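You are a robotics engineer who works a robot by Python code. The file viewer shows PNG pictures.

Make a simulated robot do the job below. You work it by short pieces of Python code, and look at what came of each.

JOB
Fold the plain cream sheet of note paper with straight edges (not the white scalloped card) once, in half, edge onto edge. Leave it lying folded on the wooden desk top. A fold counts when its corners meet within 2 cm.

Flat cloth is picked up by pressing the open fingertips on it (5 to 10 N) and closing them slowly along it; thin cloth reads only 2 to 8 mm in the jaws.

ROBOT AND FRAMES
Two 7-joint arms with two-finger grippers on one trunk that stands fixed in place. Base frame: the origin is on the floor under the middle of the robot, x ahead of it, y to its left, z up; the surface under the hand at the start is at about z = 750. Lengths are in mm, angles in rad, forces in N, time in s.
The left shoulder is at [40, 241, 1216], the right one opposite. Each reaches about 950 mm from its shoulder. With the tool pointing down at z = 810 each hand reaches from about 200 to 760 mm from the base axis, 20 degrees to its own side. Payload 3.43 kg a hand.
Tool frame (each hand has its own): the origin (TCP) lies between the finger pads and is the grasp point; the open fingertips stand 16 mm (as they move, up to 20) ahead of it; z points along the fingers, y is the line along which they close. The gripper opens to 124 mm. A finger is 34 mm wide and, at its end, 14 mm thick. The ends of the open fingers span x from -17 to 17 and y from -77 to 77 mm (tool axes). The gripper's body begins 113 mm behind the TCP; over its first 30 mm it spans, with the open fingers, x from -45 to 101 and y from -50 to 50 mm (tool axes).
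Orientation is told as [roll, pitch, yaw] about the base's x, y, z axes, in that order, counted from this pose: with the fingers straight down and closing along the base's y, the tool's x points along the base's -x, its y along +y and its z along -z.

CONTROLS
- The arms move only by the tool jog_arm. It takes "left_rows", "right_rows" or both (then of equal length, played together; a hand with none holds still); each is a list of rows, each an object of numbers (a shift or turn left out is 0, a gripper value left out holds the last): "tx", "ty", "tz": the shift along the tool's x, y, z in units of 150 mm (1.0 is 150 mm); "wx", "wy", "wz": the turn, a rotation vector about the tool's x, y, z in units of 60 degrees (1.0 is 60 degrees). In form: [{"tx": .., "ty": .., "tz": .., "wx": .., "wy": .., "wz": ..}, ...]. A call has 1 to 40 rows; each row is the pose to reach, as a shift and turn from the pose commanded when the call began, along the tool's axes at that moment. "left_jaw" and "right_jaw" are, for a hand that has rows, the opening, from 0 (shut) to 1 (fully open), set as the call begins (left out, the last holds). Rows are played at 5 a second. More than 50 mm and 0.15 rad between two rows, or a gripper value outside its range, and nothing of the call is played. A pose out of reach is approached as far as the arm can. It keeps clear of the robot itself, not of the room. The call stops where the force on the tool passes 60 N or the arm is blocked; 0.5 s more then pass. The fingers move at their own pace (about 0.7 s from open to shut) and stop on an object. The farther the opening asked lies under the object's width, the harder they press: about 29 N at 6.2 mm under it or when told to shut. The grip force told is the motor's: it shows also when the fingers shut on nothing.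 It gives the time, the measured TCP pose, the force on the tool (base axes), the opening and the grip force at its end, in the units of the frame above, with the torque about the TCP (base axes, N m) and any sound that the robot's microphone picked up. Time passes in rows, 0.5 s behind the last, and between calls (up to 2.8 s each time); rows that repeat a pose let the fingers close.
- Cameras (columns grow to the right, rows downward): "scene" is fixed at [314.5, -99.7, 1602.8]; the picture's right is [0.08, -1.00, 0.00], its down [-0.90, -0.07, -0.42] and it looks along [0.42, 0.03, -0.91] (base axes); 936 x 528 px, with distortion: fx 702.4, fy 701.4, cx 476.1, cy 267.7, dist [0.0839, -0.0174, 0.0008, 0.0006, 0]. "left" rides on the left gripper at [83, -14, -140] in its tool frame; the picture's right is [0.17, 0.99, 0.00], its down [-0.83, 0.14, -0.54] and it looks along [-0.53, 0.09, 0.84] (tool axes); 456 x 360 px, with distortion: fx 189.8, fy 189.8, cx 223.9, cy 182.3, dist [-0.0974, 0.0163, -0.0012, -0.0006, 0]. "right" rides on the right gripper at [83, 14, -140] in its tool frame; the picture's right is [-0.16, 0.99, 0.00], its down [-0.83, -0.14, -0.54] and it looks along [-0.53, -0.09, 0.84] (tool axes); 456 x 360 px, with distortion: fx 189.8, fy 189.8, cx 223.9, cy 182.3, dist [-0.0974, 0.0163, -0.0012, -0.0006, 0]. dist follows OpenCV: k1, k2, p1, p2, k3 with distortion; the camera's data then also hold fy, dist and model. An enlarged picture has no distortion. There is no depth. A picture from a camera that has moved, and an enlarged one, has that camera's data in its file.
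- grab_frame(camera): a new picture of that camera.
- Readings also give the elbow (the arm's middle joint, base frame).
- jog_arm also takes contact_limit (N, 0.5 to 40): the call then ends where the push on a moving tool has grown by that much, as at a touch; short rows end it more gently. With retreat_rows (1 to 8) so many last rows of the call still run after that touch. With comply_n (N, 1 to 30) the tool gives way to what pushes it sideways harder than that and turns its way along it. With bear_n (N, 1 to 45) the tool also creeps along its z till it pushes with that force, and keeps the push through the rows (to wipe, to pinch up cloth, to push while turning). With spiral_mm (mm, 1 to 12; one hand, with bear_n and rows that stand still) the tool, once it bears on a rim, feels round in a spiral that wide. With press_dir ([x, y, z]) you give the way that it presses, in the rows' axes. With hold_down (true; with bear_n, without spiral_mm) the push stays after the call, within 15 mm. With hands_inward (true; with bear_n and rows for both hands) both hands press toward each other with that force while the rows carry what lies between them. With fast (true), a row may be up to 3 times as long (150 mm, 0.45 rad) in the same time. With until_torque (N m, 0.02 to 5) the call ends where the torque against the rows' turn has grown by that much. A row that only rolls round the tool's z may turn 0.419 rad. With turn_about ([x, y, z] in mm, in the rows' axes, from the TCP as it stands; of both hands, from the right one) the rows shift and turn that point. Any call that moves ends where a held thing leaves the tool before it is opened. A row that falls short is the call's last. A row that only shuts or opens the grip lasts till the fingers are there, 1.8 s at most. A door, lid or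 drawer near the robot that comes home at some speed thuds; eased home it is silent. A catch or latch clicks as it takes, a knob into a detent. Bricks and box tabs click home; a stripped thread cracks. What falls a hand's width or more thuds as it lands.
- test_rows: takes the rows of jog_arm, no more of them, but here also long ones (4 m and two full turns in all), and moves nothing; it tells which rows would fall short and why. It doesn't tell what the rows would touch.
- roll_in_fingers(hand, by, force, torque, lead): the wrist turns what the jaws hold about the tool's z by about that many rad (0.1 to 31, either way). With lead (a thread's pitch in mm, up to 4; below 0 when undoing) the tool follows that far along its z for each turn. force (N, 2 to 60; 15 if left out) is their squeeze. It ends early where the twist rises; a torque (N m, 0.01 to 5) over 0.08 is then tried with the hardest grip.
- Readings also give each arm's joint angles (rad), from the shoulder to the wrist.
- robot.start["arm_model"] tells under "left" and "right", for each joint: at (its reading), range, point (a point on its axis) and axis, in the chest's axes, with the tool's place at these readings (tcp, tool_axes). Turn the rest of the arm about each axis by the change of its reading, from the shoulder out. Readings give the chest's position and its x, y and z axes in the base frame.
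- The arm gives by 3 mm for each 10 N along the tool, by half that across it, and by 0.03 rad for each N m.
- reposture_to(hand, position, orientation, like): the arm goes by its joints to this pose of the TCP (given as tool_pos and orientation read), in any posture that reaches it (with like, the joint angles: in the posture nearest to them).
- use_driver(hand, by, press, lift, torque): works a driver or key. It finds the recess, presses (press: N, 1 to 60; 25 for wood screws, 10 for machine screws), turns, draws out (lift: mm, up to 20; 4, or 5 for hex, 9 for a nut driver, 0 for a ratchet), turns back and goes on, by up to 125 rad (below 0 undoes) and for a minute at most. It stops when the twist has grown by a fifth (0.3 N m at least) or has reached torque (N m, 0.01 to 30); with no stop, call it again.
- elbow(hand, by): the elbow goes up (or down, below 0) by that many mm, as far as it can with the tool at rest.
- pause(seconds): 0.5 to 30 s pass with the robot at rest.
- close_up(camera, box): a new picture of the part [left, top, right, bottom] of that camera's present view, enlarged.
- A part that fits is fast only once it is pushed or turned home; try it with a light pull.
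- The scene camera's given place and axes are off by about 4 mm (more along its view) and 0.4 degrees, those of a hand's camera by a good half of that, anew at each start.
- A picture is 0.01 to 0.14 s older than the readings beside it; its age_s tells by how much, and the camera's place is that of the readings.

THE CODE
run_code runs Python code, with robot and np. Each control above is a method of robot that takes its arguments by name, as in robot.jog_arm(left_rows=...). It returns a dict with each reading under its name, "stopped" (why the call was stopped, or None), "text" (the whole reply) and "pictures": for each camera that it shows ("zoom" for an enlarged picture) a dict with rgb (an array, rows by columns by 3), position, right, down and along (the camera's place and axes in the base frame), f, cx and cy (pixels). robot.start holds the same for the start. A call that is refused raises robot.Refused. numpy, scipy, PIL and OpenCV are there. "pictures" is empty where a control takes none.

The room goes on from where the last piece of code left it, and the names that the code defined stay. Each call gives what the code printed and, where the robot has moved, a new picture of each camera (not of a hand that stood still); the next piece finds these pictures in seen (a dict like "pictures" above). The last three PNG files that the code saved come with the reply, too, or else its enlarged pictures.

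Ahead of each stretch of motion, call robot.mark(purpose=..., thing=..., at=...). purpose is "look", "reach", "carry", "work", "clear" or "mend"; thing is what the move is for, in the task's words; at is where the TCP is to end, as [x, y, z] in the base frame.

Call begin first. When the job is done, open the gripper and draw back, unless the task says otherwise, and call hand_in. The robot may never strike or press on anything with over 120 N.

Request:
begin()

```text
The code runs in /workdir/runs/start0.
time_s: 0.0
left_tool_pos: [528.4, 203.5, 945.2]
left_orientation: [0.0, 0.0, -0.066]
left_force: [0.3, -0.5, -0.6]
left_ft_torque: [-0.01, -0.03, 0.01]
left_finger_gap: 123.8
left_gripper_force: 0.0
left_joint angles: [1.312, 0.737, -1.292, 1.775, 2.128, -2.114, 1.66]
left_elbow: [324.9, 466.0, 1146.7]
right_tool_pos: [569.4, -349.4, 987.3]
right_orientation: [0.001, 0.001, -0.066]
right_force: [0.1, -0.2, -0.2]
right_ft_torque: [-0.03, -0.01, 0.04]
right_finger_gap: 124.0
right_gripper_force: 0.1
right_joint angles: [1.267, 0.887, -1.07, 1.562, 2.215, -2.306, 1.511]
right_elbow: [288.6, -508.8, 1156.1]
chest position: [0.6, 0.9, 1215.2]
chest axes: [[1.0, 0.0, 0.0], [0.0, 1.0, 0.0], [0.0, 0.0, 1.0]]
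at 0 s; pictures: scene, right, left
```

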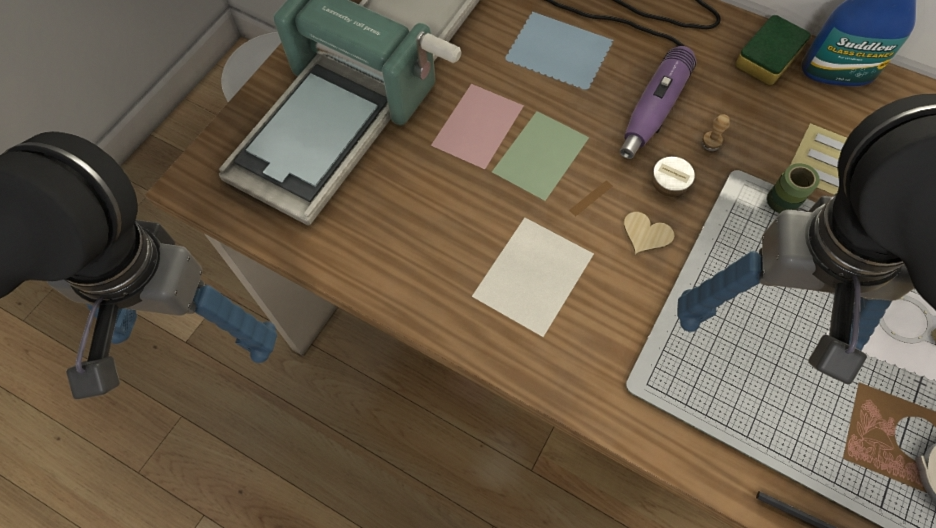

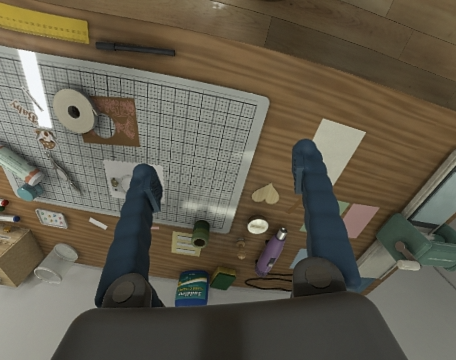

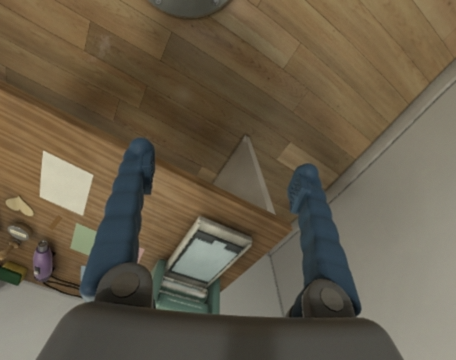

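```python
import numpy as np, cv2, json
from PIL import Image
print(robot.start.keys())
for k,v in robot.start['pictures'].items():
    print(k,{a:(b if a!='rgb' else b.shape) for a,b in v.items()})
print(json.dumps(robot.start['arm_model'],default=str))
z=robot.close_up(camera='scene',box=[440,190,640,360])
print(z['text'])
z0=z['pictures']['zoom']
print({a:(b if a!='rgb' else b.shape) for a,b in z0.items()})
```

```text
dict_keys(['stopped', 'text', 'time_s', 'left_tool_pos', 'left_orientation', 'left_force', 'left_ft_torque', 'left_finger_gap', 'left_gripper_force', 'left_joint angles', 'left_elbow', 'right_tool_pos', 'right_orientation', 'right_force', 'right_ft_torque', 'right_finger_gap', 'right_gripper_force', 'right_joint angles', 'right_elbow', 'chest position', 'chest axes', 'pictures', 'arm_model'])
scene {'position': array([ 314.5,  -99.7, 1602.8]), 'right': array([ 0.079 , -0.9969,  0.    ]), 'down': array([-0.903 , -0.0716, -0.4236]), 'along': array([ 0.4223,  0.0335, -0.9058]), 'f': 702.4, 'cx': 476.1, 'cy': 267.7, 'fy': 701.4, 'dist': array([ 0.0839, -0.0174,  0.0008,  0.0006,  0.    ]), 'model': 'radial', 'age_s': 0.061, 'rgb': (528, 936, 3)}
right {'position': array([ 488.3, -330.2, 1127. ]), 'right': array([ 2.292e-01,  9.734e-01, -8.000e-04]), 'down': array([ 0.82  , -0.1926,  0.5391]), 'along': array([ 0.5246, -0.1242, -0.8423]), 'f': 189.8, 'cx': 223.9, 'cy': 182.3, 'fy': 189.8, 'dist': array([-0.0974,  0.0163, -0.0012, -0.0006,  0.    ]), 'model': 'radial', 'age_s': 0.026, 'rgb': (360, 456, 3)}
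left {'position': array([ 445.6,  196.4, 1084. ]), 'right': array([-1.042e-01,  9.946e-01,  6.000e-04]), 'down': array([0.8373, 0.0874, 0.5397]), 'along': array([ 0.5367,  0.0567, -0.8419]), 'f': 189.8, 'cx': 223.9, 'cy': 182.3, 'fy': 189.8, 'dist': array([-0.0974,  0.0163, -0.0012, -0.0006,  0.    ]), 'model': 'radial', 'age_s': 0.048, 'rgb': (360, 456, 3)}
{"left": {"at": [1.31161, 0.73618, -1.29102, 1.7743, 2.12808, -2.11394, 1.66051], "range": [[-1.15192, 2.96706], [-0.40143, 2.56563], [-2.56563, 2.56563], [0.03491, 2.51327], [-2.86234, 2.86234], [-2.86234, 2.86234], [-3.00197, 3.00197]], "point": [[40.0, 168.3, 0.0], [40.0, 241.2, 0.0], [118.7, 315.0, -20.9], [324.1, 464.9, -66.4], [407.4, 392.3, -56.9], [528.5, 203.7, -25.7], [528.5, 203.7, -80.7]], "axis": [[0.0, -1.0, 0.0], [0.2562, 0.0, 0.9666], [-0.7163, -0.6715, 0.1899], [-0.0671, -0.2046, -0.9765], [-0.5354, 0.8333, -0.1378], [-0.8558, 0.133, 0.4999], [-0.0003, 0.0003, 1.0]], "slides": [false, false, false, false, false, false, false], "tcp": [528.6, 203.7, -270.7], "tool_axes": [[-0.9979, 0.0643, -0.0003], [0.0643, 0.9979, -0.0003], [0.0003, -0.0003, -1.0]]}, "right": {"at": [1.26659, 0.88593, -1.06989, 1.56137, 2.21552, -2.30541, 1.51163], "range": [[-1.15192, 2.96706], [-0.40143, 2.56563], [-2.56563, 2.56563], [0.03491, 2.51327], [-2.86234, 2.86234], [-2.86234, 2.86234], [-3.00197, 3.00197]], "point": [[40.0, -168.4, 0.0], [40.0, -241.3, 0.0], [106.3, -326.4, -20.8], [285.8, -507.6, -61.5], [389.3, -473.7, -40.5], [569.8, -349.8, 16.7], [569.8, -349.8, -38.3]], "axis": [[0.0, -1.0, 0.0], [-0.2996, 0.0, -0.9541], [0.6035, -0.7745, -0.1895], [-0.0921, -0.3038, 0.9483], [0.7977, 0.5475, 0.2528], [0.8594, -0.1076, -0.4999], [0.0003, 0.0002, -1.0]], "slides": [false, false, false, false, false, false, false], "tcp":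 [569.9, -349.7, -228.3], "tool_axes": [[-0.9979, 0.0655, -0.0003], [0.0655, 0.9979, 0.0003], [0.0003, 0.0002, -1.0]]}}
3.09 times; it has an f, cx and cy of its own
{'position': array([ 314.5,  -99.7, 1602.8]), 'right': array([ 0.079 , -0.9969,  0.    ]), 'down': array([-0.903 , -0.0716, -0.4236]), 'along': array([ 0.4223,  0.0335, -0.9058]), 'f': 2172.3, 'cx': 271.5, 'cy': 240.3, 'age_s': 0.061, 'rgb': (526, 936, 3)}
at 0 s; pictures: 002_zoom.png
```

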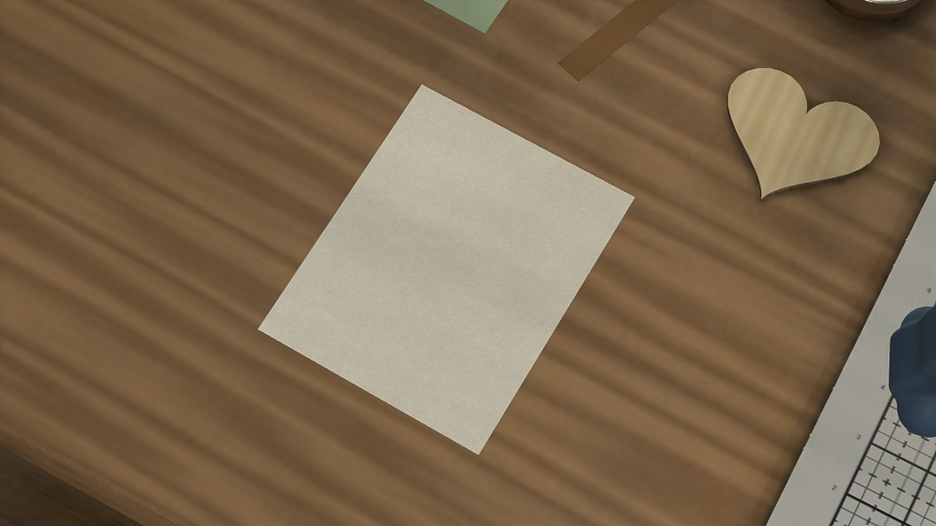

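```python
def ray(p,u,v):
    if 'dist' in p:
        K=np.array([[p['f'],0,p['cx']],[0,p.get('fy',p['f']),p['cy']],[0,0,1]])
        x,y=cv2.undistortPoints(np.array([[[u,v]]],float),K,np.array(p['dist'],float))[0,0]
    else:
        x,y=(u-p['cx'])/p['f'],(v-p['cy'])/p['f']
    d=np.array(p['along'])+x*np.array(p['right'])+y*np.array(p['down'])
    return np.array(p['position'],float),d/np.linalg.norm(d)
def onz(p,u,v,z=750):
    o,d=ray(p,u,v); return o+d*(z-o[2])/d[2]
def proj(p,P):
    q=np.array(P,float)-p['position']; c=np.array([q@p['right'],q@p['down'],q@p['along']])
    K=np.array([[p['f'],0,p['cx']],[0,p.get('fy',p['f']),p['cy']],[0,0,1]])
    return cv2.projectPoints(c[None],np.zeros(3),np.zeros(3),K,np.array(p.get('dist',np.zeros(5)),float))[0][0,0]
def tri(rs):
    A=np.zeros((3,3));b=np.zeros(3)
    for o,d in rs:
        M=np.eye(3)-np.outer(d,d);A+=M;b+=M@o
    P=np.linalg.solve(A,b)
    return P,[np.linalg.norm(np.cross(P-o,d)) for o,d in rs]
np.set_printoptions(precision=1,suppress=True)
C=[onz(z0,*p) for p in [(421.5,84.5),(635,198),(479,454.5),(258,329)]]
for i in range(4): print(C[i],np.linalg.norm(C[i]-C[(i+1)%4]))
S=robot.start['pictures']['scene']
for n,p in dict(e1=(148,195),e2=(400,341),e3=(700,513),heart=(638,254),heartL=(624,220),strip=(575,216),green=(545,199),mat=(627,385),mat2=(735,171),press=(308,224),pink=(486,168)).items(): print(n,onz(S,*p))
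zr=robot.close_up(camera='right',box=[290,100,390,200])['pictures']['zoom']
zl=robot.close_up(camera='left',box=[20,135,120,235])['pictures']['zoom']
```

```text
[ 794.3 -129.1  750. ] 107.84145139197494
[ 745. -225.  750.] 139.0991191800832
[ 621.2 -161.6  750. ] 107.62835929185164
[670.1 -65.7 750. ] 139.41648669693467
e1 [787.3 393.5 750. ]
e2 [601.4  20.5 750. ]
e3 [ 425.7 -345.5  750. ]
heart [ 749.7 -283.8  750. ]
heartL [ 800.7 -265.6  750. ]
strip [ 801.9 -198.5  750. ]
green [ 825.9 -156.1  750. ]
mat [ 567.1 -266.7  750. ]
mat2 [ 891.8 -421.1  750. ]
press [760.1 167.4 750. ]
pink [870.7 -69.8 750. ]
at 0 s; pictures: 003_zoom.png, 004_zoom.png
```

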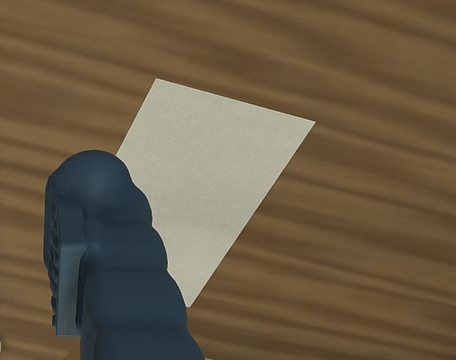

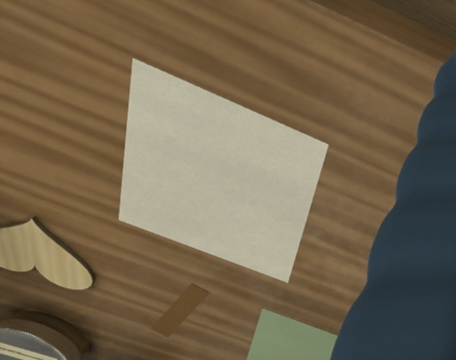

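```python
sc=[(421.5,84.5),(635,198),(479,454.5),(258,329)]
lf=[(289,283),(119,219),(133,58),(328.5,145)]
rt=[(189,308),None,(156,78.5),(315.5,122)]
for i in range(4):
    rs=[ray(z0,*sc[i]),ray(zl,*lf[i])]+([ray(zr,*rt[i])] if rt[i] and i>0 else [])
    print(tri(rs), onz(zl,*lf[i]), onz(zr,*rt[i]) if rt[i] else None)
a=robot.close_up(camera='scene',box=[50,220,300,400])
b=robot.close_up(camera='scene',box=[650,190,900,390])
c=robot.close_up(camera='scene',box=[300,280,620,480])
ze=c['pictures']['zoom']
```

```text
(array([ 799.6, -128.5,  744.1]), [np.float64(1.9185587475898), np.float64(1.9185587475899355)]) [ 795.8 -122.9  750. ] [ 795.1 -125.4  750. ]
(array([ 748.3, -225.3,  746. ]), [np.float64(1.1516952399020124), np.float64(1.1516952399020852)]) [ 746.1 -220.5  750. ] None
(array([ 621.2, -159.3,  749.6]), [np.float64(2.3019919921317573), np.float64(1.1439210989799102), np.float64(1.6027714662053354)]) [ 620.7 -157.2  750. ] [ 620.9 -157.8  750. ]
(array([670.6, -62.9, 748.9]), [np.float64(2.745151210355997), np.float64(1.5461907590637767), np.float64(1.7128702255134887)]) [669.8 -60.2 750. ] [670.  -61.7 750. ]
at 0 s; pictures: 005_zoom.png, 006_zoom.png, 007_zoom.png
```

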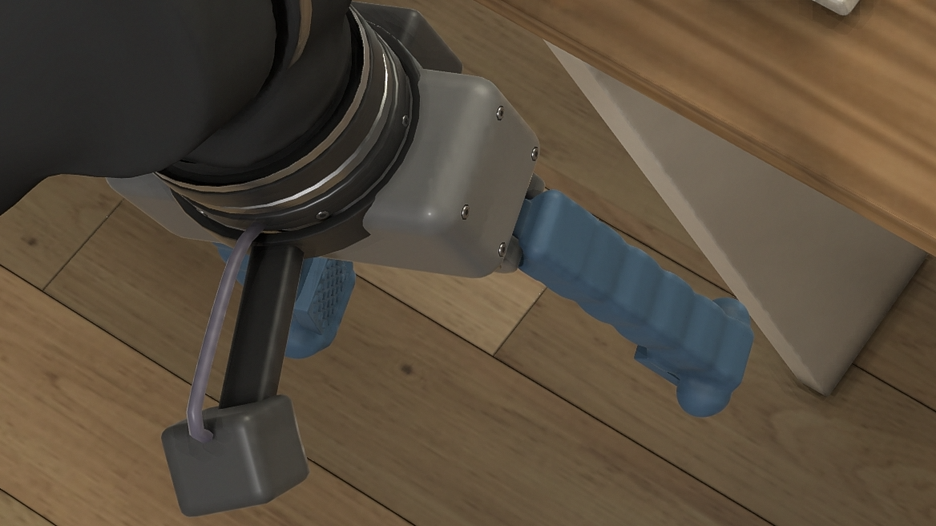

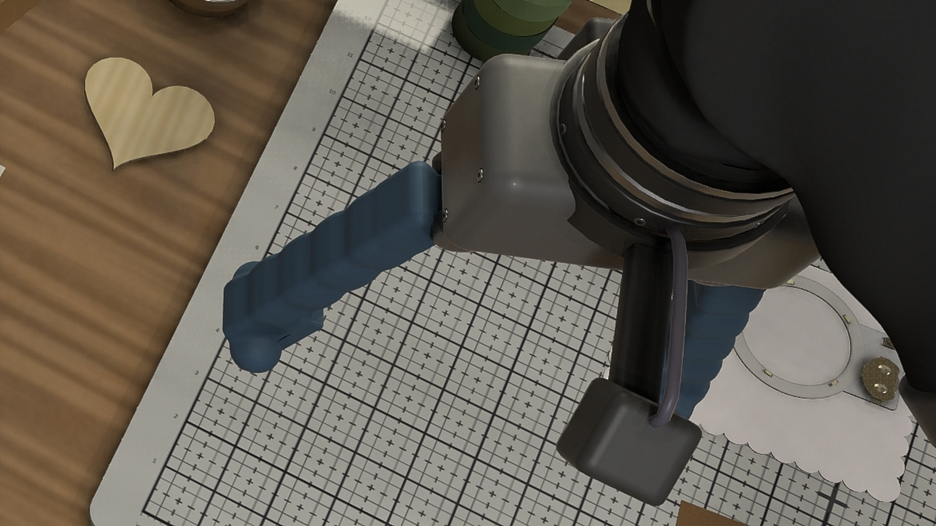

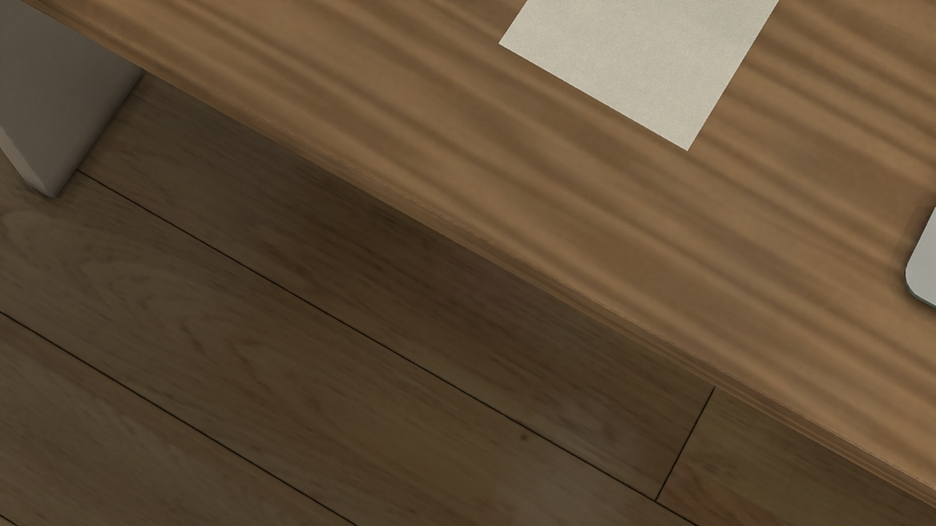

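```python
a=robot.close_up(camera='right',box=[105,150,185,230])
b=robot.close_up(camera='scene',box=[200,280,310,375])
c=robot.close_up(camera='scene',box=[430,345,570,435])
ze=c['pictures']['zoom']; zf=a['pictures']['zoom']; zg=b['pictures']['zoom']
```

```text
at 0 s; pictures: 008_zoom.png, 009_zoom.png, 010_zoom.png
```

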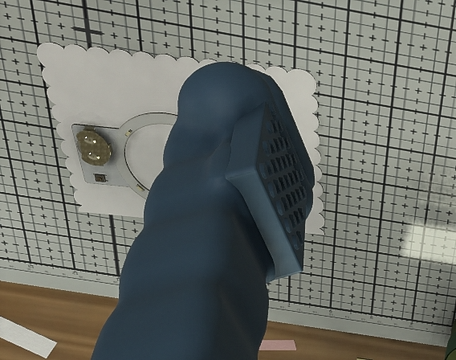

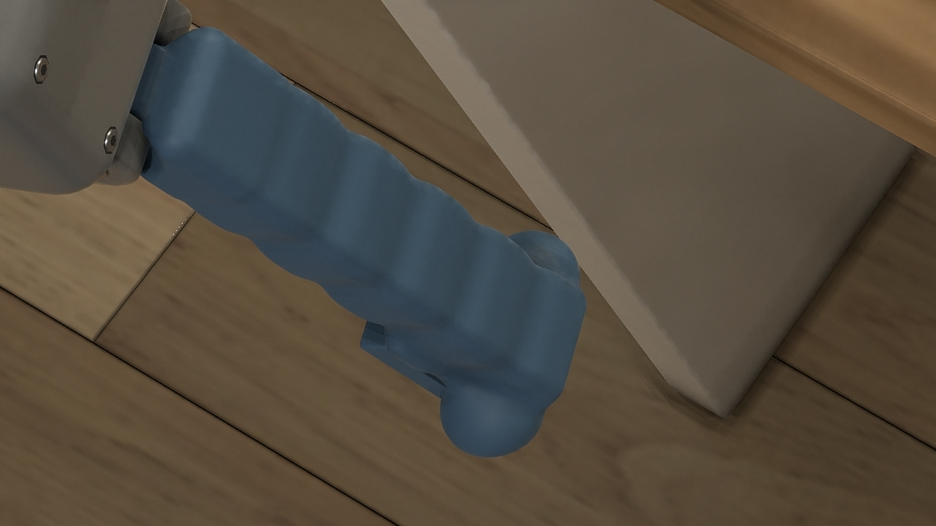

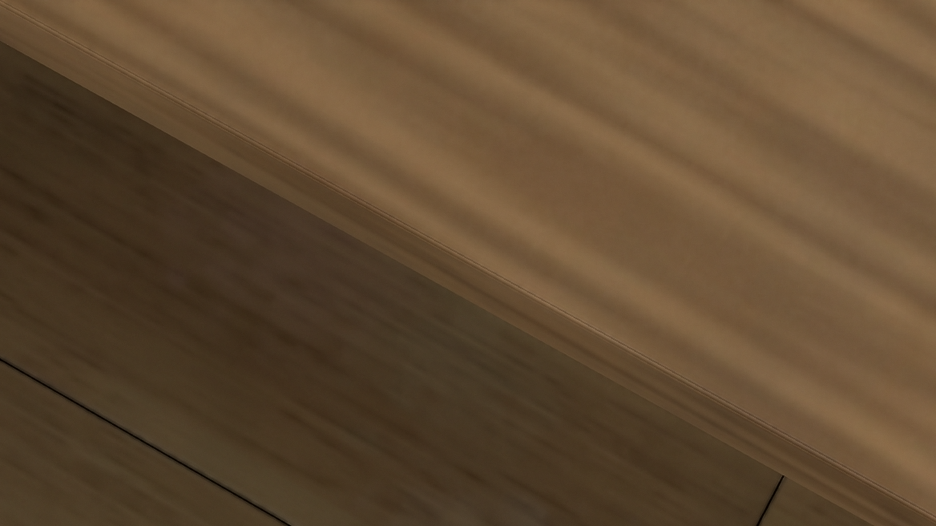

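```python
from scipy.spatial.transform import Rotation as Rot, Slerp
R0=np.diag([-1.,1,-1]); K=np.array([0,0,1.]); rad=np.radians
def Rm(o): return Rot.from_euler('xyz',o).as_matrix()@R0
def eul(R): return Rot.from_matrix(R@R0).as_euler('xyz')
def rot(ax,a): return Rot.from_rotvec(np.array(ax,float)/np.linalg.norm(ax)*a).as_matrix()
def meas(r,h): return (np.array(r[h+'_tool_pos'],float),Rm(r[h+'_orientation']))
def rows(base,poses):
    p0,Ra=base; out=[]
    for p,R in poses:
        t=Ra.T@(p-p0)/150; w=Rot.from_matrix(Ra.T@R).as_rotvec()/(np.pi/3)
        out.append(dict(zip(['tx','ty','tz','wx','wy','wz'],map(float,[*t,*w]))))
    return out
def lerp(A,B,f):
    return (A[0]+(B[0]-A[0])*f, A[1]@Rot.from_rotvec(Rot.from_matrix(A[1].T@B[1]).as_rotvec()*f).as_matrix())
def steps(base,poses):
    ps=[base]+list(poses)
    return max(np.linalg.norm(a[0]-b[0]) for a,b in zip(ps,ps[1:])), max(Rot.from_matrix(a[1].T@b[1]).magnitude() for a,b in zip(ps,ps[1:]))
E1=onz(ze,0,5,749);E2=onz(ze,936,520,749);print(E1,E2)
V=(E1-E2)/np.linalg.norm(E1-E2);U=np.cross(V,K)
print('V',V*1000,np.degrees(np.arctan2(U[1],U[0])))
Cs=np.array([onz(z0,*p,749) for p in sc]); Cs[:,1]+=2.5
c0=Cs.mean(0); u0=(Cs[0]+Cs[1]-Cs[2]-Cs[3]);u0/=np.linalg.norm(u0);v0=np.cross(K,u0)
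E1[1]+=2.5
O=E1+V*((c0-E1)@V)
def D(P): P=np.array(P)-O; return np.array([P@U,P@V,P[2]])
def B(s,t,h): return O+s*U+t*V+h*K
print('O',O,'c0',c0,D(c0),'u0 yaw',np.degrees(np.arctan2(u0[1],u0[0])),[D(c) for c in Cs])
print('desk edge by hand cams',[D(onz(robot.start['pictures']['right'],*p,749)) for p in [(300,55),(400,95),(200,26)]])
LP,WP=139.7,108.0
gam=rad(75); u1=np.cos(gam)*U-np.sin(gam)*V; v1=np.cross(K,u1)
G=B(-37,50,0)   # corner to be gripped, after the slide
c1=G+u1*LP/2+v1*WP/2
GAP=98.
def Rvert(u): 
    v=np.cross(K,u); return np.column_stack([-v,-u,-K])
def slide_pose(c,u,beta,h=0):
    v=np.cross(K,u); R=rot(u,beta)@Rvert(u)
    sph=c-4*u+25*v+(7+h)*K
    return (sph-R@np.array([10,0,12.5]),R)
def wedge(c,u,rho,h=0):
    v=np.cross(K,u); R=rot(v,rho)@Rvert(u)
    cap=c+(-4+GAP/2+7+7*rho)*u+35*v+(7+h)*K
    return (cap-R@np.array([0,-(GAP/2+7),12.5]),R)
Rr=meas(robot.start,'right'); Ll=meas(robot.start,'left')
seqR=[slide_pose(c0,u0,rad(30),40),slide_pose(c0,u0,rad(30))]
for f in (.33,.66,1): seqR.append(slide_pose(c0+(c1-c0)*f,rot(K,-gam*f)@u0,rad(30)*(1-f)))
seqR+= [wedge(c1,u1,rad(30)),wedge(c1,u1,rad(62))]
seqR+= [(G+u1*90+v1*40+60*K,rot(v1,rad(15))@Rvert(u1)),(G+u1*70+v1*40+20*K,Rvert(u1)),(G+u1*70+v1*95+20*K,Rvert(u1))]
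for p,R in seqR: print(p,np.degrees(eul(R)))
print(robot.test_rows(right_rows=rows(Rr,seqR))['text'])
def Lrot(u,th,e,sgn=1):
    v=np.cross(K,u); x=sgn*u; R=np.column_stack([x,np.cross(v,x),v])
    return rot(u,-e)@rot(v,th)@R
for sgn in (1,-1):
    seqL=[(G+12*u1-45*v1,Lrot(u1,0,0,sgn)),(G+12*u1+8*v1,Lrot(u1,0,0,sgn)),(G+30*u1+8*v1+45*K,Lrot(u1,rad(60),0,sgn)),(G+80*u1+8*v1+65*K,Lrot(u1,rad(120),rad(5),sgn)),(G+126*u1+8*v1+17*K,Lrot(u1,rad(180),rad(14),sgn))]
    for p,R in seqL: print(p,R[:,0],R[:,2])
    print(sgn,robot.test_rows(left_rows=rows(Ll,seqL))['text'])
```

```text
[597.4  -5.8 749. ] [ 502.  -210.3  749. ]
V [422.5 906.3   0. ] -24.99445375935788
O [563.7 -75.6 749. ] c0 [ 708.1 -142.9  749. ] [159.4  -0.    0. ] u0 yaw -27.089576343309577 [array([231.1,  51.4,   0. ]), array([227. , -56.5,   0. ]), array([ 87.8, -51.3,   0. ]), array([91.6, 56.4,  0. ])]
desk edge by hand cams [array([  -5.5, -138.1,    0. ]), array([ 4.7, 86.4,  0. ]), array([  -9.5, -312.4,    0. ])]
[ 717.  -116.7  811.8] [  0.  -30.   62.9]
[ 717.  -116.7  771.8] [  0.  -30.   62.9]
[ 691.1 -104.6  771.2] [  0.  -20.1  38.2]
[662.5 -98.4 770.1] [  0.  -10.2  13.4]
[627.4 -96.2 768.5] [  0.    0.  -12.1]
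[ 624.5 -112.1  794.8] [ 30.   0. -10.]
[ 619.1 -142.5  811.3] [ 62.   0. -10.]
[ 575.  -110.2  809. ] [ 15.   0. -10.]
[578.5 -90.5 769. ] [  0.   0. -10.]
[ 632.7 -100.1  769. ] [  0.   0. -10.]
every row is in reach
[504.9 -18.6 749. ] [-0.2 -1.   0. ] [ 1.  -0.2  0. ]
[557.1 -27.8 749. ] [-0.2 -1.   0. ] [ 1.  -0.2  0. ]
[553.9 -45.6 794. ] [-0.1 -0.5 -0.9] [ 1.  -0.2 -0. ]
[545.3 -94.8 814. ] [ 0.   0.5 -0.9] [ 1.  -0.2 -0.1]
[ 537.3 -140.1  766. ] [ 0.2  1.  -0. ] [ 1.  -0.2 -0.2]
1 left hand would fall short: row 1, 2, 3 (row 1: the arm would meet the robot's body; short by 28.0 mm and 0.192 rad; another posture of the arm reaches the last pose)
[504.9 -18.6 749. ] [0.2 1.  0. ] [ 1.  -0.2  0. ]
[557.1 -27.8 749. ] [0.2 1.  0. ] [ 1.  -0.2  0. ]
[553.9 -45.6 794. ] [0.1 0.5 0.9] [ 1.  -0.2 -0. ]
[545.3 -94.8 814. ] [-0.  -0.5  0.9] [ 1.  -0.2 -0.1]
[ 537.3 -140.1  766. ] [-0.2 -1.   0. ] [ 1.  -0.2 -0.2]
-1 left hand would fall short: row 4, 5 (row 4: the arm would meet the robot's body; short by 5.0 mm and 0.524 rad; another posture of the arm reaches the last pose)
at 0 s; pictures: scene
```

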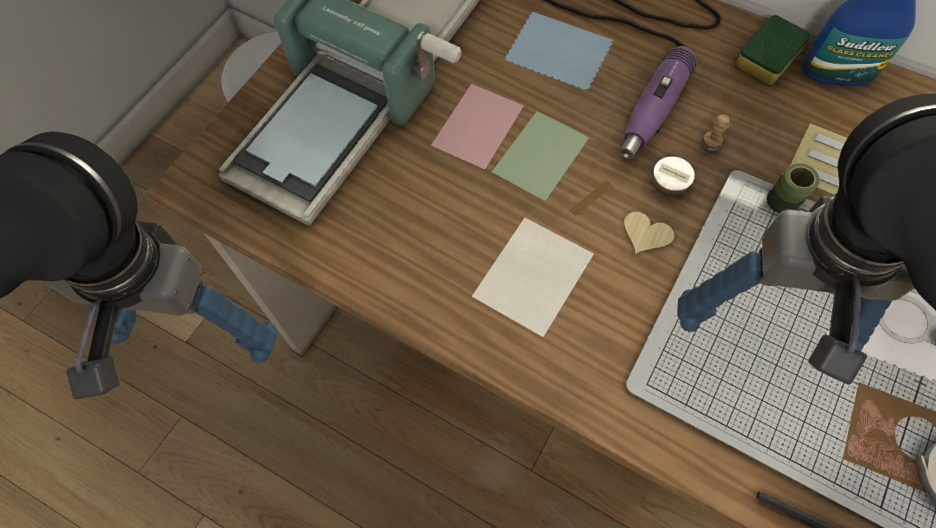

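```python
from scipy.optimize import least_squares
AM=robot.start['arm_model']; CH=np.array(robot.start['chest position'])
def fk(h,q):
    m=AM[h]; R=np.eye(3); t=np.zeros(3); pts=[]
    for i in range(7):
        p=np.array(m['point'][i]); Ri=rot(m['axis'][i],q[i]-m['at'][i])
        pts.append(R@p+t+CH)
        t=R@(p-Ri@p)+t; R=R@Ri
    return R@np.array(m['tcp'])+t+CH, R@np.array(m['tool_axes']).T, pts
def ik(h,pose,q0,w=0.02):
    rg=np.array(AM[h]['range']); q0=np.clip(q0,rg[:,0]+1e-3,rg[:,1]-1e-3)
    def f(q):
        p,R,_=fk(h,q); return np.r_[(p-pose[0])/100,Rot.from_matrix(R.T@pose[1]).as_rotvec()*2,w*(q-q0)]
    s=least_squares(f,q0,bounds=(rg[:,0],rg[:,1])); return s.x,np.linalg.norm(s.fun[:6])
np.set_printoptions(precision=2,suppress=True,linewidth=160)
def trace(h,base,seq,q,n=6):
    prev=base
    for P in seq:
        for k in range(1,n+1): q,e=ik(h,lerp(prev,P,k/n),q)
        prev=P; pts=fk(h,q)[2]
        print(q,round(e,3),'elb',pts[3].round(),'wr',pts[5].round())
    return q
def mkL(G,u,sgn,e0=0,e1=14):
    v=np.cross(K,u)
    return [(G+12*u-45*v,Lrot(u,0,rad(e0),sgn)),(G+12*u+8*v,Lrot(u,0,rad(e0),sgn)),(G+30*u+8*v+45*K,Lrot(u,rad(60),rad(e0),sgn)),(G+80*u+8*v+65*K,Lrot(u,rad(120),rad((e0+e1)/2),sgn)),(G+126*u+8*v+17*K,Lrot(u,rad(180),rad(e1),sgn))]
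for sgn in (1,-1):
    print(sgn); trace('left',Ll,mkL(G,u1,sgn),np.array(AM['left']['at']))
for g in (75,85,90,100):
  for t0 in (50,110,170):
    for sgn in (1,-1):
        u=np.cos(rad(g))*U-np.sin(rad(g))*V
        print(g,t0,sgn,robot.test_rows(left_rows=rows(Ll,mkL(B(-37,t0,0),u,sgn)))['text'])
```

```text
1
[-0.27 -0.17 -0.42  1.65 -1.57 -0.22  3.  ] 0.322 elb [-28. 169. 862.] wr [270.  34. 795.]
[-0.14 -0.21 -0.38  1.52 -1.57 -0.2   3.  ] 0.307 elb [ 19. 154. 859.] wr [320.  25. 793.]
[ 0.   -0.02 -0.72  1.48 -1.54 -0.64  2.4 ] 0.0 elb [ 65. 214. 849.] wr [313.  -3. 794.]
[ 0.03 -0.09 -0.8   1.55 -1.12 -0.76  0.97] 0.0 elb [ 74. 188. 853.] wr [306. -53. 844.]
[ 0.17 -0.1  -0.99  1.37 -0.91 -0.98  0.06] 0.0 elb [119. 178. 862.] wr [303. -99. 825.]
-1
[ 1.04 -0.02 -2.51  1.47  0.36 -2.25  1.67] 0.0 elb [ 344.  218. 1009.] wr [264.  24. 749.]
[ 1.1  -0.08 -2.56  1.34  0.36 -2.06  1.65] 0.0 elb [ 353.  196. 1027.] wr [316.  15. 749.]
[ 1.22 -0.12 -2.57  1.48  0.51 -2.16  0.64] 0.0 elb [ 371.  182. 1066.] wr [313.  -3. 794.]
[ 1.35 -0.26 -2.57  1.55  0.72 -2.07 -0.44] 0.0 elb [ 376.  132. 1114.] wr [306. -53. 844.]
[ 1.27 -0.36 -2.57  1.37  0.71 -1.84 -1.64] 0.0 elb [ 355.   98. 1090.] wr [303. -99. 825.]
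75 50 1 left hand would fall short: row 1, 2, 3, 4 (row 1: the arm would meet the robot's body; short by 28.0 mm and 0.192 rad; another posture of the arm reaches the last pose)
75 50 -1 left hand would fall short: row 4, 5 (row 4: the arm would meet the robot's body; short by 6.0 mm and 0.541 rad; another posture of the arm reaches the last pose)
75 110 1 left hand would fall short: row 3 (row 3: the arm would meet the robot's body; short by 45.0 mm and 1.1 rad; another posture of the arm reaches the last pose)
75 110 -1 left hand would fall short: row 4, 5 (row 4: the arm would meet the robot's body; short by 4.0 mm and 0.419 rad; another posture of the arm reaches the last pose)
75 170 1 every row is in reach
75 170 -1 left hand would fall short: row 4, 5 (row 4: the arm would meet the robot's body; short by 3.0 mm and 0.279 rad; another posture of the arm reaches the last pose)
85 50 1 left hand would fall short: row 4 (row 4: the arm would meet the robot's body; short by 52.0 mm and 1.117 rad; another posture of the arm reaches the last pose)
85 50 -1 left hand would fall short: row 4, 5 (row 4: the arm would meet the robot's body; short by 1.0 mm and 0.14 rad; another posture of the arm reaches the last pose)
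85 110 1 every row is in reach
85 110 -1 every row is in reach
85 170 1 every row is in reach
85 170 -1 every row is in reach
90 50 1 every row is in reach
90 50 -1 every row is in reach
90 110 1 every row is in reach
90 110 -1 every row is in reach
90 170 1 every row is in reach
90 170 -1 every row is in reach
100 50 1 every row is in reach
100 50 -1 every row is in reach
100 110 1 every row is in reach
100 110 -1 every row is in reach
100 170 1 every row is in reach
100 170 -1 every row is in reach
at 0 s; pictures: scene
```

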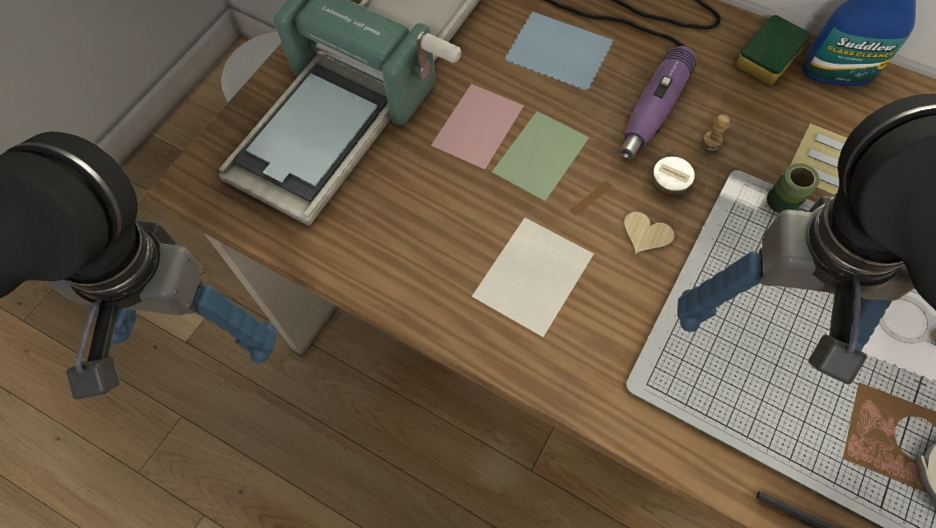

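```python
from scipy.optimize import minimize
import matplotlib; matplotlib.use('Agg'); import matplotlib.pyplot as plt
def elastica(xe,he,th,L,a0=None,n=30):
    ds=L/n
    def pts(a): return np.cumsum(-np.cos(a)*ds),np.cumsum(np.sin(a)*ds)
    def E(a):
        d=np.diff(np.r_[0,a,th]); w=np.r_[2,np.ones(n-1),2]; return (w*d*d).sum()
    if a0 is None: a0=np.linspace(0,th,n)
    s=minimize(E,a0,constraints=[dict(type='eq',fun=lambda a:np.array([pts(a)[0][-1]-xe,pts(a)[1][-1]-he])/20),dict(type='ineq',fun=lambda a:pts(a)[1]/20)],method='SLSQP',options=dict(maxiter=300))
    return s.x,pts(s.x),ds
# clamp's inner edge: (angle, position along the sheet from the gripped edge, height)
KEY=np.array([[0,29,1],[20,31,13],[45,38,29],[70,49,42],[95,63,50],[120,78,52],[145,92,46],[165,102,35],[177,107.5,24],[180,109,14]])
plt.figure(figsize=(10,6));a=None
for th,x,h in KEY:
    a,(X,H),ds=elastica(x-131,h,rad(th),102,a)
    k=np.abs(np.diff(np.r_[0,a,rad(th)]))/ds
    print(th,'min radius',round(1/max(k.max(),1e-6),1),'at',round(131-k.argmax()*ds))
    plt.plot(np.r_[131,X+131,x-29*np.cos(rad(th))],np.r_[0,H,h+29*np.sin(rad(th))])
plt.axis('equal');plt.grid();plt.savefig('el.png')
gam=np.arctan2(u0[1],u0[0])-np.arctan2(-V[1],-V[0]); print(np.degrees(gam))
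u1=-V; v1=U
for t0 in (100,120,140):
    G=B(-37,t0,0); c1=G+u1*LP/2+v1*WP/2
    seqR=[slide_pose(c0,u0,rad(30),40),slide_pose(c0,u0,rad(30))]
    for f in (.33,.66,1): seqR.append(slide_pose(c0+(c1-c0)*f,rot(K,-gam*f)@u0,rad(30)*(1-f)))
    seqR+= [wedge(c1,u1,rad(30)),wedge(c1,u1,rad(62)),wedge(c1+55*U,u1,rad(62))]
    G2=G+55*U
    seqR+= [(G2+u1*90+v1*40+60*K,rot(v1,rad(15))@Rvert(u1)),(G2+u1*70+v1*40+20*K,rot(v1,rad(10))@Rvert(u1)),(G2+u1*70+v1*95+20*K,rot(v1,rad(10))@Rvert(u1))]
    print(t0,robot.test_rows(right_rows=rows(Rr,seqR))['text'])
    trace('right',Rr,seqR,np.array(AM['right']['at']),3)
    seqL=[(G+12*u1-45*v1,Lrot(u1,0,0,-1)),(G+12*u1+8*v1,Lrot(u1,0,0,-1)),(G+30*u1+8*v1+45*K,Lrot(u1,rad(60),0,-1)),(G2+80*u1+8*v1+65*K,Lrot(u1,rad(120),rad(8),-1)),(G2+126*u1+8*v1+17*K,Lrot(u1,rad(180),rad(17),-1)),(G2+126*u1-50*v1+27*K,Lrot(u1,rad(180),rad(17),-1))]
    print(t0,robot.test_rows(left_rows=rows(Ll,seqL))['text'])
    trace('left',Ll,seqL,np.array(AM['left']['at']))
```

```text
Traceback (most recent call last):
  File "code7", line 3, in <module>
    import matplotlib; matplotlib.use('Agg'); import matplotlib.pyplot as plt
    ^^^^^^^^^^^^^^^^^
ModuleNotFoundError: No module named 'matplotlib'
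at 0 s; pictures: none, as the robot has not moved
```

```python
from scipy.optimize import minimize
def elastica(xe,he,th,L,a0=None,n=30):
    ds=L/n
    def pts(a): return np.cumsum(-np.cos(a)*ds),np.cumsum(np.sin(a)*ds)
    def E(a):
        d=np.diff(np.r_[0,a,th]); w=np.r_[2,np.ones(n-1),2]; return (w*d*d).sum()
    if a0 is None: a0=np.linspace(0,th,n)
    s=minimize(E,a0,constraints=[dict(type='eq',fun=lambda a:np.array([pts(a)[0][-1]-xe,pts(a)[1][-1]-he])/20),dict(type='ineq',fun=lambda a:pts(a)[1]/20)],method='SLSQP',options=dict(maxiter=300))
    return s.x,pts(s.x),ds
KEY=np.array([[0,29,1],[20,31,13],[45,38,29],[70,49,42],[95,63,50],[120,78,52],[145,92,46],[165,102,35],[177,107.5,24],[180,109,14]])
im=np.full((500,900,3),255,np.uint8);a=None
for th,x,h in KEY[1:]:
    a,(X,H),ds=elastica(x-131,h,rad(th),102,a)
    k=np.abs(np.diff(np.r_[0,a,rad(th)]))/ds
    print(th,'min radius',round(1/max(k.max(),1e-6),1),'at',round(131-k.argmax()*ds))
    P=np.c_[np.r_[131,X+131,x-29*np.cos(rad(th))]*5+50,470-5*np.r_[0,H,h+29*np.sin(rad(th))]]
    cv2.polylines(im,[P.astype(np.int32)],False,(int(th),50,200),1,cv2.LINE_AA)
cv2.imwrite('el.png',im)
gam=np.arctan2(u0[1],u0[0])-np.arctan2(-V[1],-V[0]); print(np.degrees(gam))
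u1=-V; v1=U
for t0 in (100,130):
    G=B(-37,t0,0); c1=G+u1*LP/2+v1*WP/2
    seqR=[slide_pose(c0,u0,rad(30),40),slide_pose(c0,u0,rad(30))]
    for f in (.33,.66,1): seqR.append(slide_pose(c0+(c1-c0)*f,rot(K,-gam*f)@u0,rad(30)*(1-f)))
    seqR+= [wedge(c1,u1,rad(30)),wedge(c1,u1,rad(62)),wedge(c1+55*U,u1,rad(62))]
    G2=G+55*U
    seqR+= [(G2+u1*90+v1*40+60*K,rot(v1,rad(15))@Rvert(u1)),(G2+u1*70+v1*40+20*K,rot(v1,rad(10))@Rvert(u1)),(G2+u1*70+v1*95+20*K,rot(v1,rad(10))@Rvert(u1))]
    print(t0,robot.test_rows(right_rows=rows(Rr,seqR))['text'])
    trace('right',Rr,seqR,np.array(AM['right']['at']),3)
    seqL=[(G+12*u1-45*v1,Lrot(u1,0,0,-1)),(G+12*u1+8*v1,Lrot(u1,0,0,-1)),(G+30*u1+8*v1+45*K,Lrot(u1,rad(60),0,-1)),(G2+80*u1+8*v1+65*K,Lrot(u1,rad(120),rad(8),-1)),(G2+126*u1+8*v1+17*K,Lrot(u1,rad(180),rad(17),-1)),(G2+126*u1-50*v1+27*K,Lrot(u1,rad(180),rad(17),-1))]
    print(t0,robot.test_rows(left_rows=rows(Ll,seqL))['text'])
    trace('left',Ll,seqL,np.array(AM['left']['at']))
```

```text
20.0 min radius 88.2 at 63
45.0 min radius 59.8 at 70
70.0 min radius 44.9 at 70
95.0 min radius 33.4 at 70
120.0 min radius 25.4 at 70
145.0 min radius 18.3 at 66
165.0 min radius 13.5 at 66
177.0 min radius 10.8 at 66
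180.0 min radius 8.8 at 66
87.90487741604831
100 every row is in reach
[ 0.97  0.32 -0.83  0.96  1.58 -1.44 -0.34] 0.0 elb [ 345. -334. 1032.] wr [ 661. -226. 1024.]
[ 0.94  0.28 -0.82  0.85  1.55 -1.36 -0.45] 0.0 elb [ 343. -320. 1022.] wr [ 661. -226.  984.]
[ 0.91  0.27 -0.94  1.1   1.25 -1.49  0.46] 0.0 elb [ 337. -314. 1010.] wr [ 623. -141. 1001.]
[ 0.94  0.16 -0.96  1.06  1.25 -1.78  1.15] 0.0 elb [ 347. -274. 1014.] wr [ 620.  -82. 1011.]
[ 0.94  0.1  -0.9   1.01  1.4  -2.01  1.76] 0.0 elb [ 348. -253. 1014.] wr [ 625.  -67. 1013.]
[ 0.67  0.36 -0.65  1.44  1.42 -1.62  1.48] 0.0 elb [ 276. -352.  956.] wr [ 566. -193. 1007.]
[ 0.35  0.39 -0.29  1.48  1.71 -1.27  0.85] 0.0 elb [ 186. -371.  904.] wr [ 513. -306.  926.]
[ 0.49  0.36 -0.28  1.25  1.78 -1.33  0.75] 0.0 elb [ 231. -361.  924.] wr [ 563. -330.  926.]
[ 0.81  0.29 -0.74  1.35  1.47 -1.94  1.71] 0.0 elb [ 315. -324.  986.] wr [ 594. -149. 1046.]
[ 0.84  0.19 -0.8   1.16  1.37 -1.89  1.66] 0.0 elb [ 327. -286.  989.] wr [ 611. -111. 1010.]
[ 0.96  0.13 -0.77  0.86  1.33 -1.77  1.44] 0.0 elb [ 353. -265. 1023.] wr [ 661. -135. 1010.]
100 left hand would fall short: row 4 (row 4: the arm would meet the robot's body; short by 4.0 mm and 0.279 rad; another posture of the arm reaches the last pose)
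[ 1.07  0.29 -2.47  1.54 -0.31 -1.81  1.47] 0.0 elb [ 342.  329. 1024.] wr [304. 142. 749.]
[ 1.11  0.21 -2.47  1.41 -0.29 -1.69  1.49] 0.0 elb [ 353.  300. 1031.] wr [353. 120. 749.]
[ 1.25  0.15 -2.57  1.58 -0.08 -1.83  0.49] 0.0 elb [ 379.  279. 1077.] wr [345. 104. 794.]
[ 1.4  -0.02 -2.57  1.57  0.14 -1.63 -0.64] 0.0 elb [ 397.  216. 1128.] wr [376.  34. 848.]
[ 1.36 -0.14 -2.57  1.48  0.25 -1.48 -1.78] 0.0 elb [ 388.  174. 1115.] wr [364. -11. 838.]
[ 1.35 -0.06 -2.53  1.69  0.27 -1.69 -1.77] 0.0 elb [ 391.  203. 1111.] wr [311.  13. 848.]
130 every row is in reach
[ 0.97  0.32 -0.83  0.96  1.58 -1.44 -0.34] 0.0 elb [ 345. -334. 1032.] wr [ 661. -226. 1024.]
[ 0.94  0.28 -0.82  0.85  1.55 -1.36 -0.45] 0.0 elb [ 343. -320. 1022.] wr [ 661. -226.  984.]
[ 0.93  0.24 -0.94  1.07  1.24 -1.48  0.45] 0.0 elb [ 341. -304. 1013.] wr [ 627. -132. 1001.]
[ 0.97  0.1  -0.96  0.98  1.23 -1.75  1.13] 0.0 elb [ 353. -252. 1021.] wr [ 629.  -64. 1011.]
[ 0.98  0.01 -0.89  0.86  1.34 -1.95  1.7 ] 0.0 elb [ 356. -218. 1028.] wr [ 638.  -39. 1013.]
[ 0.7   0.29 -0.67  1.37  1.39 -1.61  1.48] 0.0 elb [ 290. -327.  959.] wr [ 579. -166. 1007.]
[ 0.39  0.34 -0.32  1.44  1.66 -1.25  0.86] 0.0 elb [ 201. -353.  904.] wr [ 526. -279.  926.]
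[ 0.53  0.31 -0.3   1.21  1.74 -1.3   0.75] 0.0 elb [ 244. -343.  927.] wr [ 576. -303.  926.]
[ 0.84  0.21 -0.74  1.26  1.42 -1.92  1.69] 0.0 elb [ 327. -296.  991.] wr [ 606. -121. 1046.]
[ 0.88  0.11 -0.8   1.04  1.32 -1.85  1.63] 0.0 elb [ 338. -257.  999.] wr [ 624.  -84. 1010.]
[ 1.02  0.03 -0.78  0.7   1.29 -1.7   1.38] 0.0 elb [ 365. -231. 1042.] wr [ 673. -108. 1010.]
130 left hand would fall short: row 4 (row 4: the arm would meet the robot's body; short by 2.0 mm and 0.14 rad; another posture of the arm reaches the last pose)
[ 1.07  0.37 -2.43  1.54 -0.41 -1.73  1.46] 0.0 elb [ 335.  355. 1026.] wr [317. 170. 749.]
[ 1.1   0.29 -2.42  1.4  -0.39 -1.62  1.48] 0.0 elb [ 348.  325. 1031.] wr [365. 147. 749.]
[ 1.26  0.21 -2.57  1.57 -0.15 -1.78  0.5 ] 0.0 elb [ 377.  302. 1081.] wr [358. 131. 794.]
[ 1.41  0.04 -2.57  1.58  0.06 -1.59 -0.65] 0.0 elb [ 398.  241. 1130.] wr [388.  61. 848.]
[ 1.37 -0.07 -2.57  1.5   0.18 -1.45 -1.78] 0.0 elb [ 392.  199. 1117.] wr [377.  16. 838.]
[ 1.36  0.01 -2.54  1.71  0.2  -1.65 -1.78] 0.0 elb [ 394.  229. 1114.] wr [324.  40. 848.]
at 0 s; pictures: scene, el.png
```

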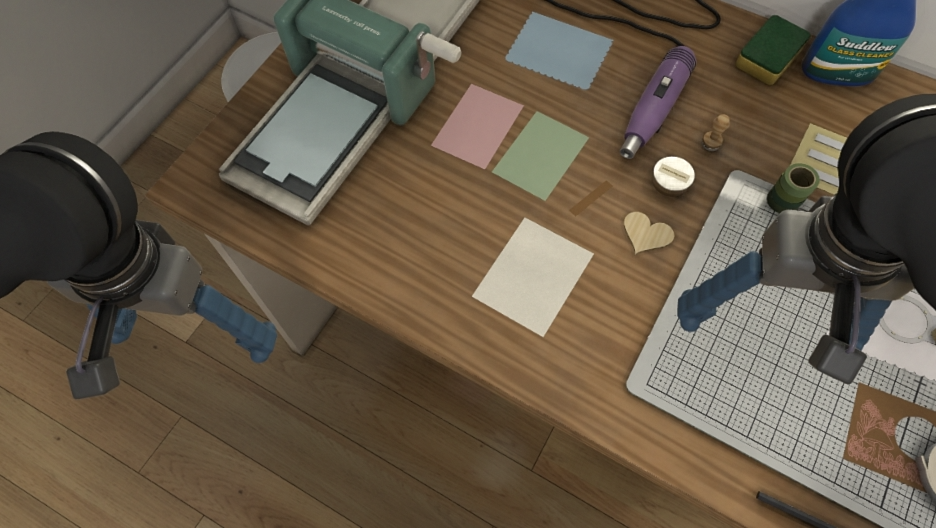

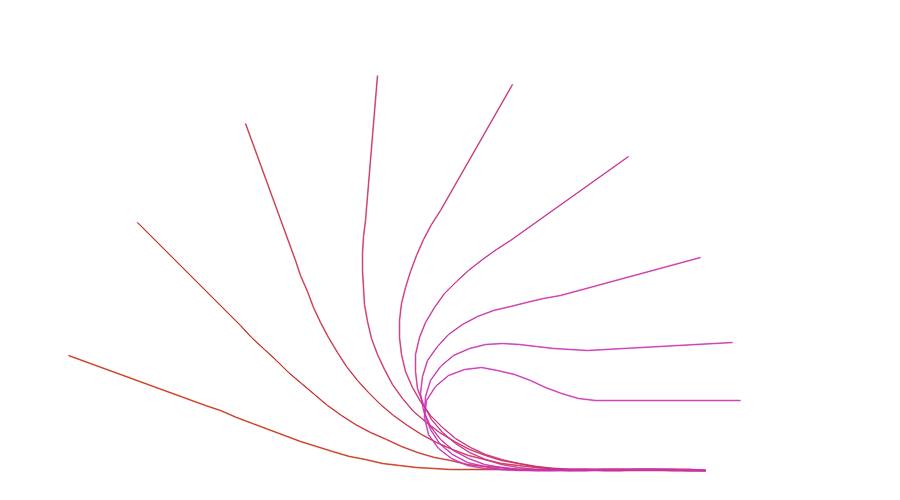

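```python
from scipy.interpolate import PchipInterpolator as PC
def foldpath(G,u,sgn,shift,e1,n=26,ug=12,vg=8,e0=0):
    v=np.cross(K,u); kk=np.arange(len(KEY)); f=PC(kk,KEY); out=[]
    for k in np.linspace(0,len(KEY)-1,n+1)[1:]:
        th,x,h=f(k); w=np.clip((k-1.7)/4.0,0,1); w=w*w*(3-2*w)
        e=e0+(e1-e0)*np.clip((k-6)/3,0,1)**1.0
        R=Lrot(u,rad(th),rad(e),sgn)
        c=G+shift*w+u*(x-(29-ug)*np.cos(rad(th)))+K*(h+(29-ug)*np.sin(rad(th)))+v*(vg+12.5)
        out.append((c-12.5*R[:,2],R,w))
    return out
for t0 in (100,130,160):
  for sgn in (1,-1):
    G=B(-37,t0,0)
    seqL=[(G+12*u1-45*v1,Lrot(u1,0,0,sgn)),(G+12*u1+8*v1,Lrot(u1,0,0,sgn))]+[p[:2] for p in foldpath(G,u1,sgn,50*U,17,9)]
    print(t0,sgn,robot.test_rows(left_rows=rows(Ll,seqL))['text'])
    if sgn==1 and t0==130: trace('left',Ll,seqL,np.array(AM['left']['at']),5)
```

```text
100 1 left hand would fall short: row 9 (row 9: the arm would meet the robot's body; short by 13.0 mm and 0.244 rad; another posture of the arm reaches the last pose)
100 -1 left hand would fall short: row 7, 8, 9 (row 7: the arm would meet the robot's body; short by 3.0 mm and 0.052 rad; another posture of the arm reaches the last pose)
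130 1 every row is in reach
[-0.1   0.23 -0.49  1.54  0.29  0.27  1.32] 0.0 elb [ 34. 312. 854.] wr [317. 170. 749.]
[ 0.04  0.17 -0.51  1.4   0.29  0.26  1.32] 0.0 elb [ 81. 289. 853.] wr [365. 147. 749.]
[ 0.    0.14 -0.46  1.47  0.14  0.18  1.13] 0.0 elb [ 70. 280. 851.] wr [364. 144. 768.]
[-0.03  0.1  -0.43  1.55 -0.07  0.1   0.89] 0.0 elb [ 59. 267. 849.] wr [360. 134. 790.]
[-0.02  0.06 -0.43  1.58 -0.29  0.04  0.66] 0.0 elb [ 61. 250. 848.] wr [363. 114. 807.]
[ 0.   -0.01 -0.43  1.56 -0.52  0.01  0.42] 0.0 elb [ 69. 226. 849.] wr [371.  87. 816.]
[ 0.01 -0.08 -0.42  1.51 -0.77  0.02  0.17] 0.0 elb [ 74. 199. 852.] wr [375.  60. 816.]
[-0.01 -0.18 -0.35  1.46 -1.03  0.11 -0.16] 0.0 elb [ 65. 165. 857.] wr [371.  41. 805.]
[ 0.06 -0.05 -0.57  1.48 -1.   -0.18 -0.22] 0.0 elb [ 87. 208. 852.] wr [367.  29. 814.]
[ 0.16  0.07 -0.76  1.5  -0.74 -0.43 -0.37] 0.0 elb [121. 246. 857.] wr [368.  22. 824.]
[ 0.23  0.11 -0.86  1.52 -0.49 -0.59 -0.48] 0.0 elb [144. 261. 863.] wr [373.  18. 838.]
130 -1 left hand would fall short: row 8 (row 8: the arm would meet the robot's body; short by 2.0 mm and 0.052 rad; another posture of the arm reaches the last pose)
160 1 every row is in reach
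160 -1 left hand would fall short: row 8 (row 8: the arm would meet the robot's body; short by 12.0 mm and 0.227 rad; another posture of the arm reaches the last pose)
at 0 s; pictures: scene
```

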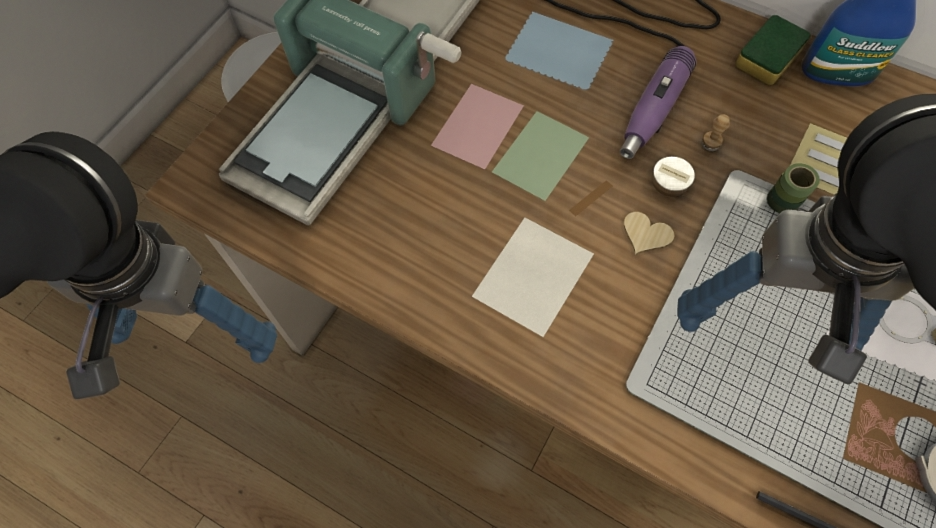

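```python
for t0 in (110,120,130,140,150):
  for sh in (30,50):
    G=B(-37,t0,0); sgn=1
    fp=[p[:2] for p in foldpath(G,u1,sgn,sh*U,17,26)]
    pre=(G+12*u1-45*v1,Lrot(u1,0,0,sgn))
    seqL=[lerp(Ll,pre,f) for f in (.25,.5,.75,1)]+[(G+12*u1+8*v1,Lrot(u1,0,0,sgn))]+fp+[(fp[-1][0]-60*U+15*K,fp[-1][1])]
    print(t0,sh,robot.test_rows(left_rows=rows(Ll,seqL))['text'])
```

```text
110 30 every row is in reach
110 50 every row is in reach
120 30 every row is in reach
120 50 left hand would fall short: row 23 (row 23: the arm would meet the robot's body; short by 6.0 mm and 0.14 rad; another posture of the arm reaches the last pose)
130 30 every row is in reach
130 50 every row is in reach
140 30 every row is in reach
140 50 every row is in reach
150 30 every row is in reach
150 50 every row is in reach
at 0 s; pictures: scene
```

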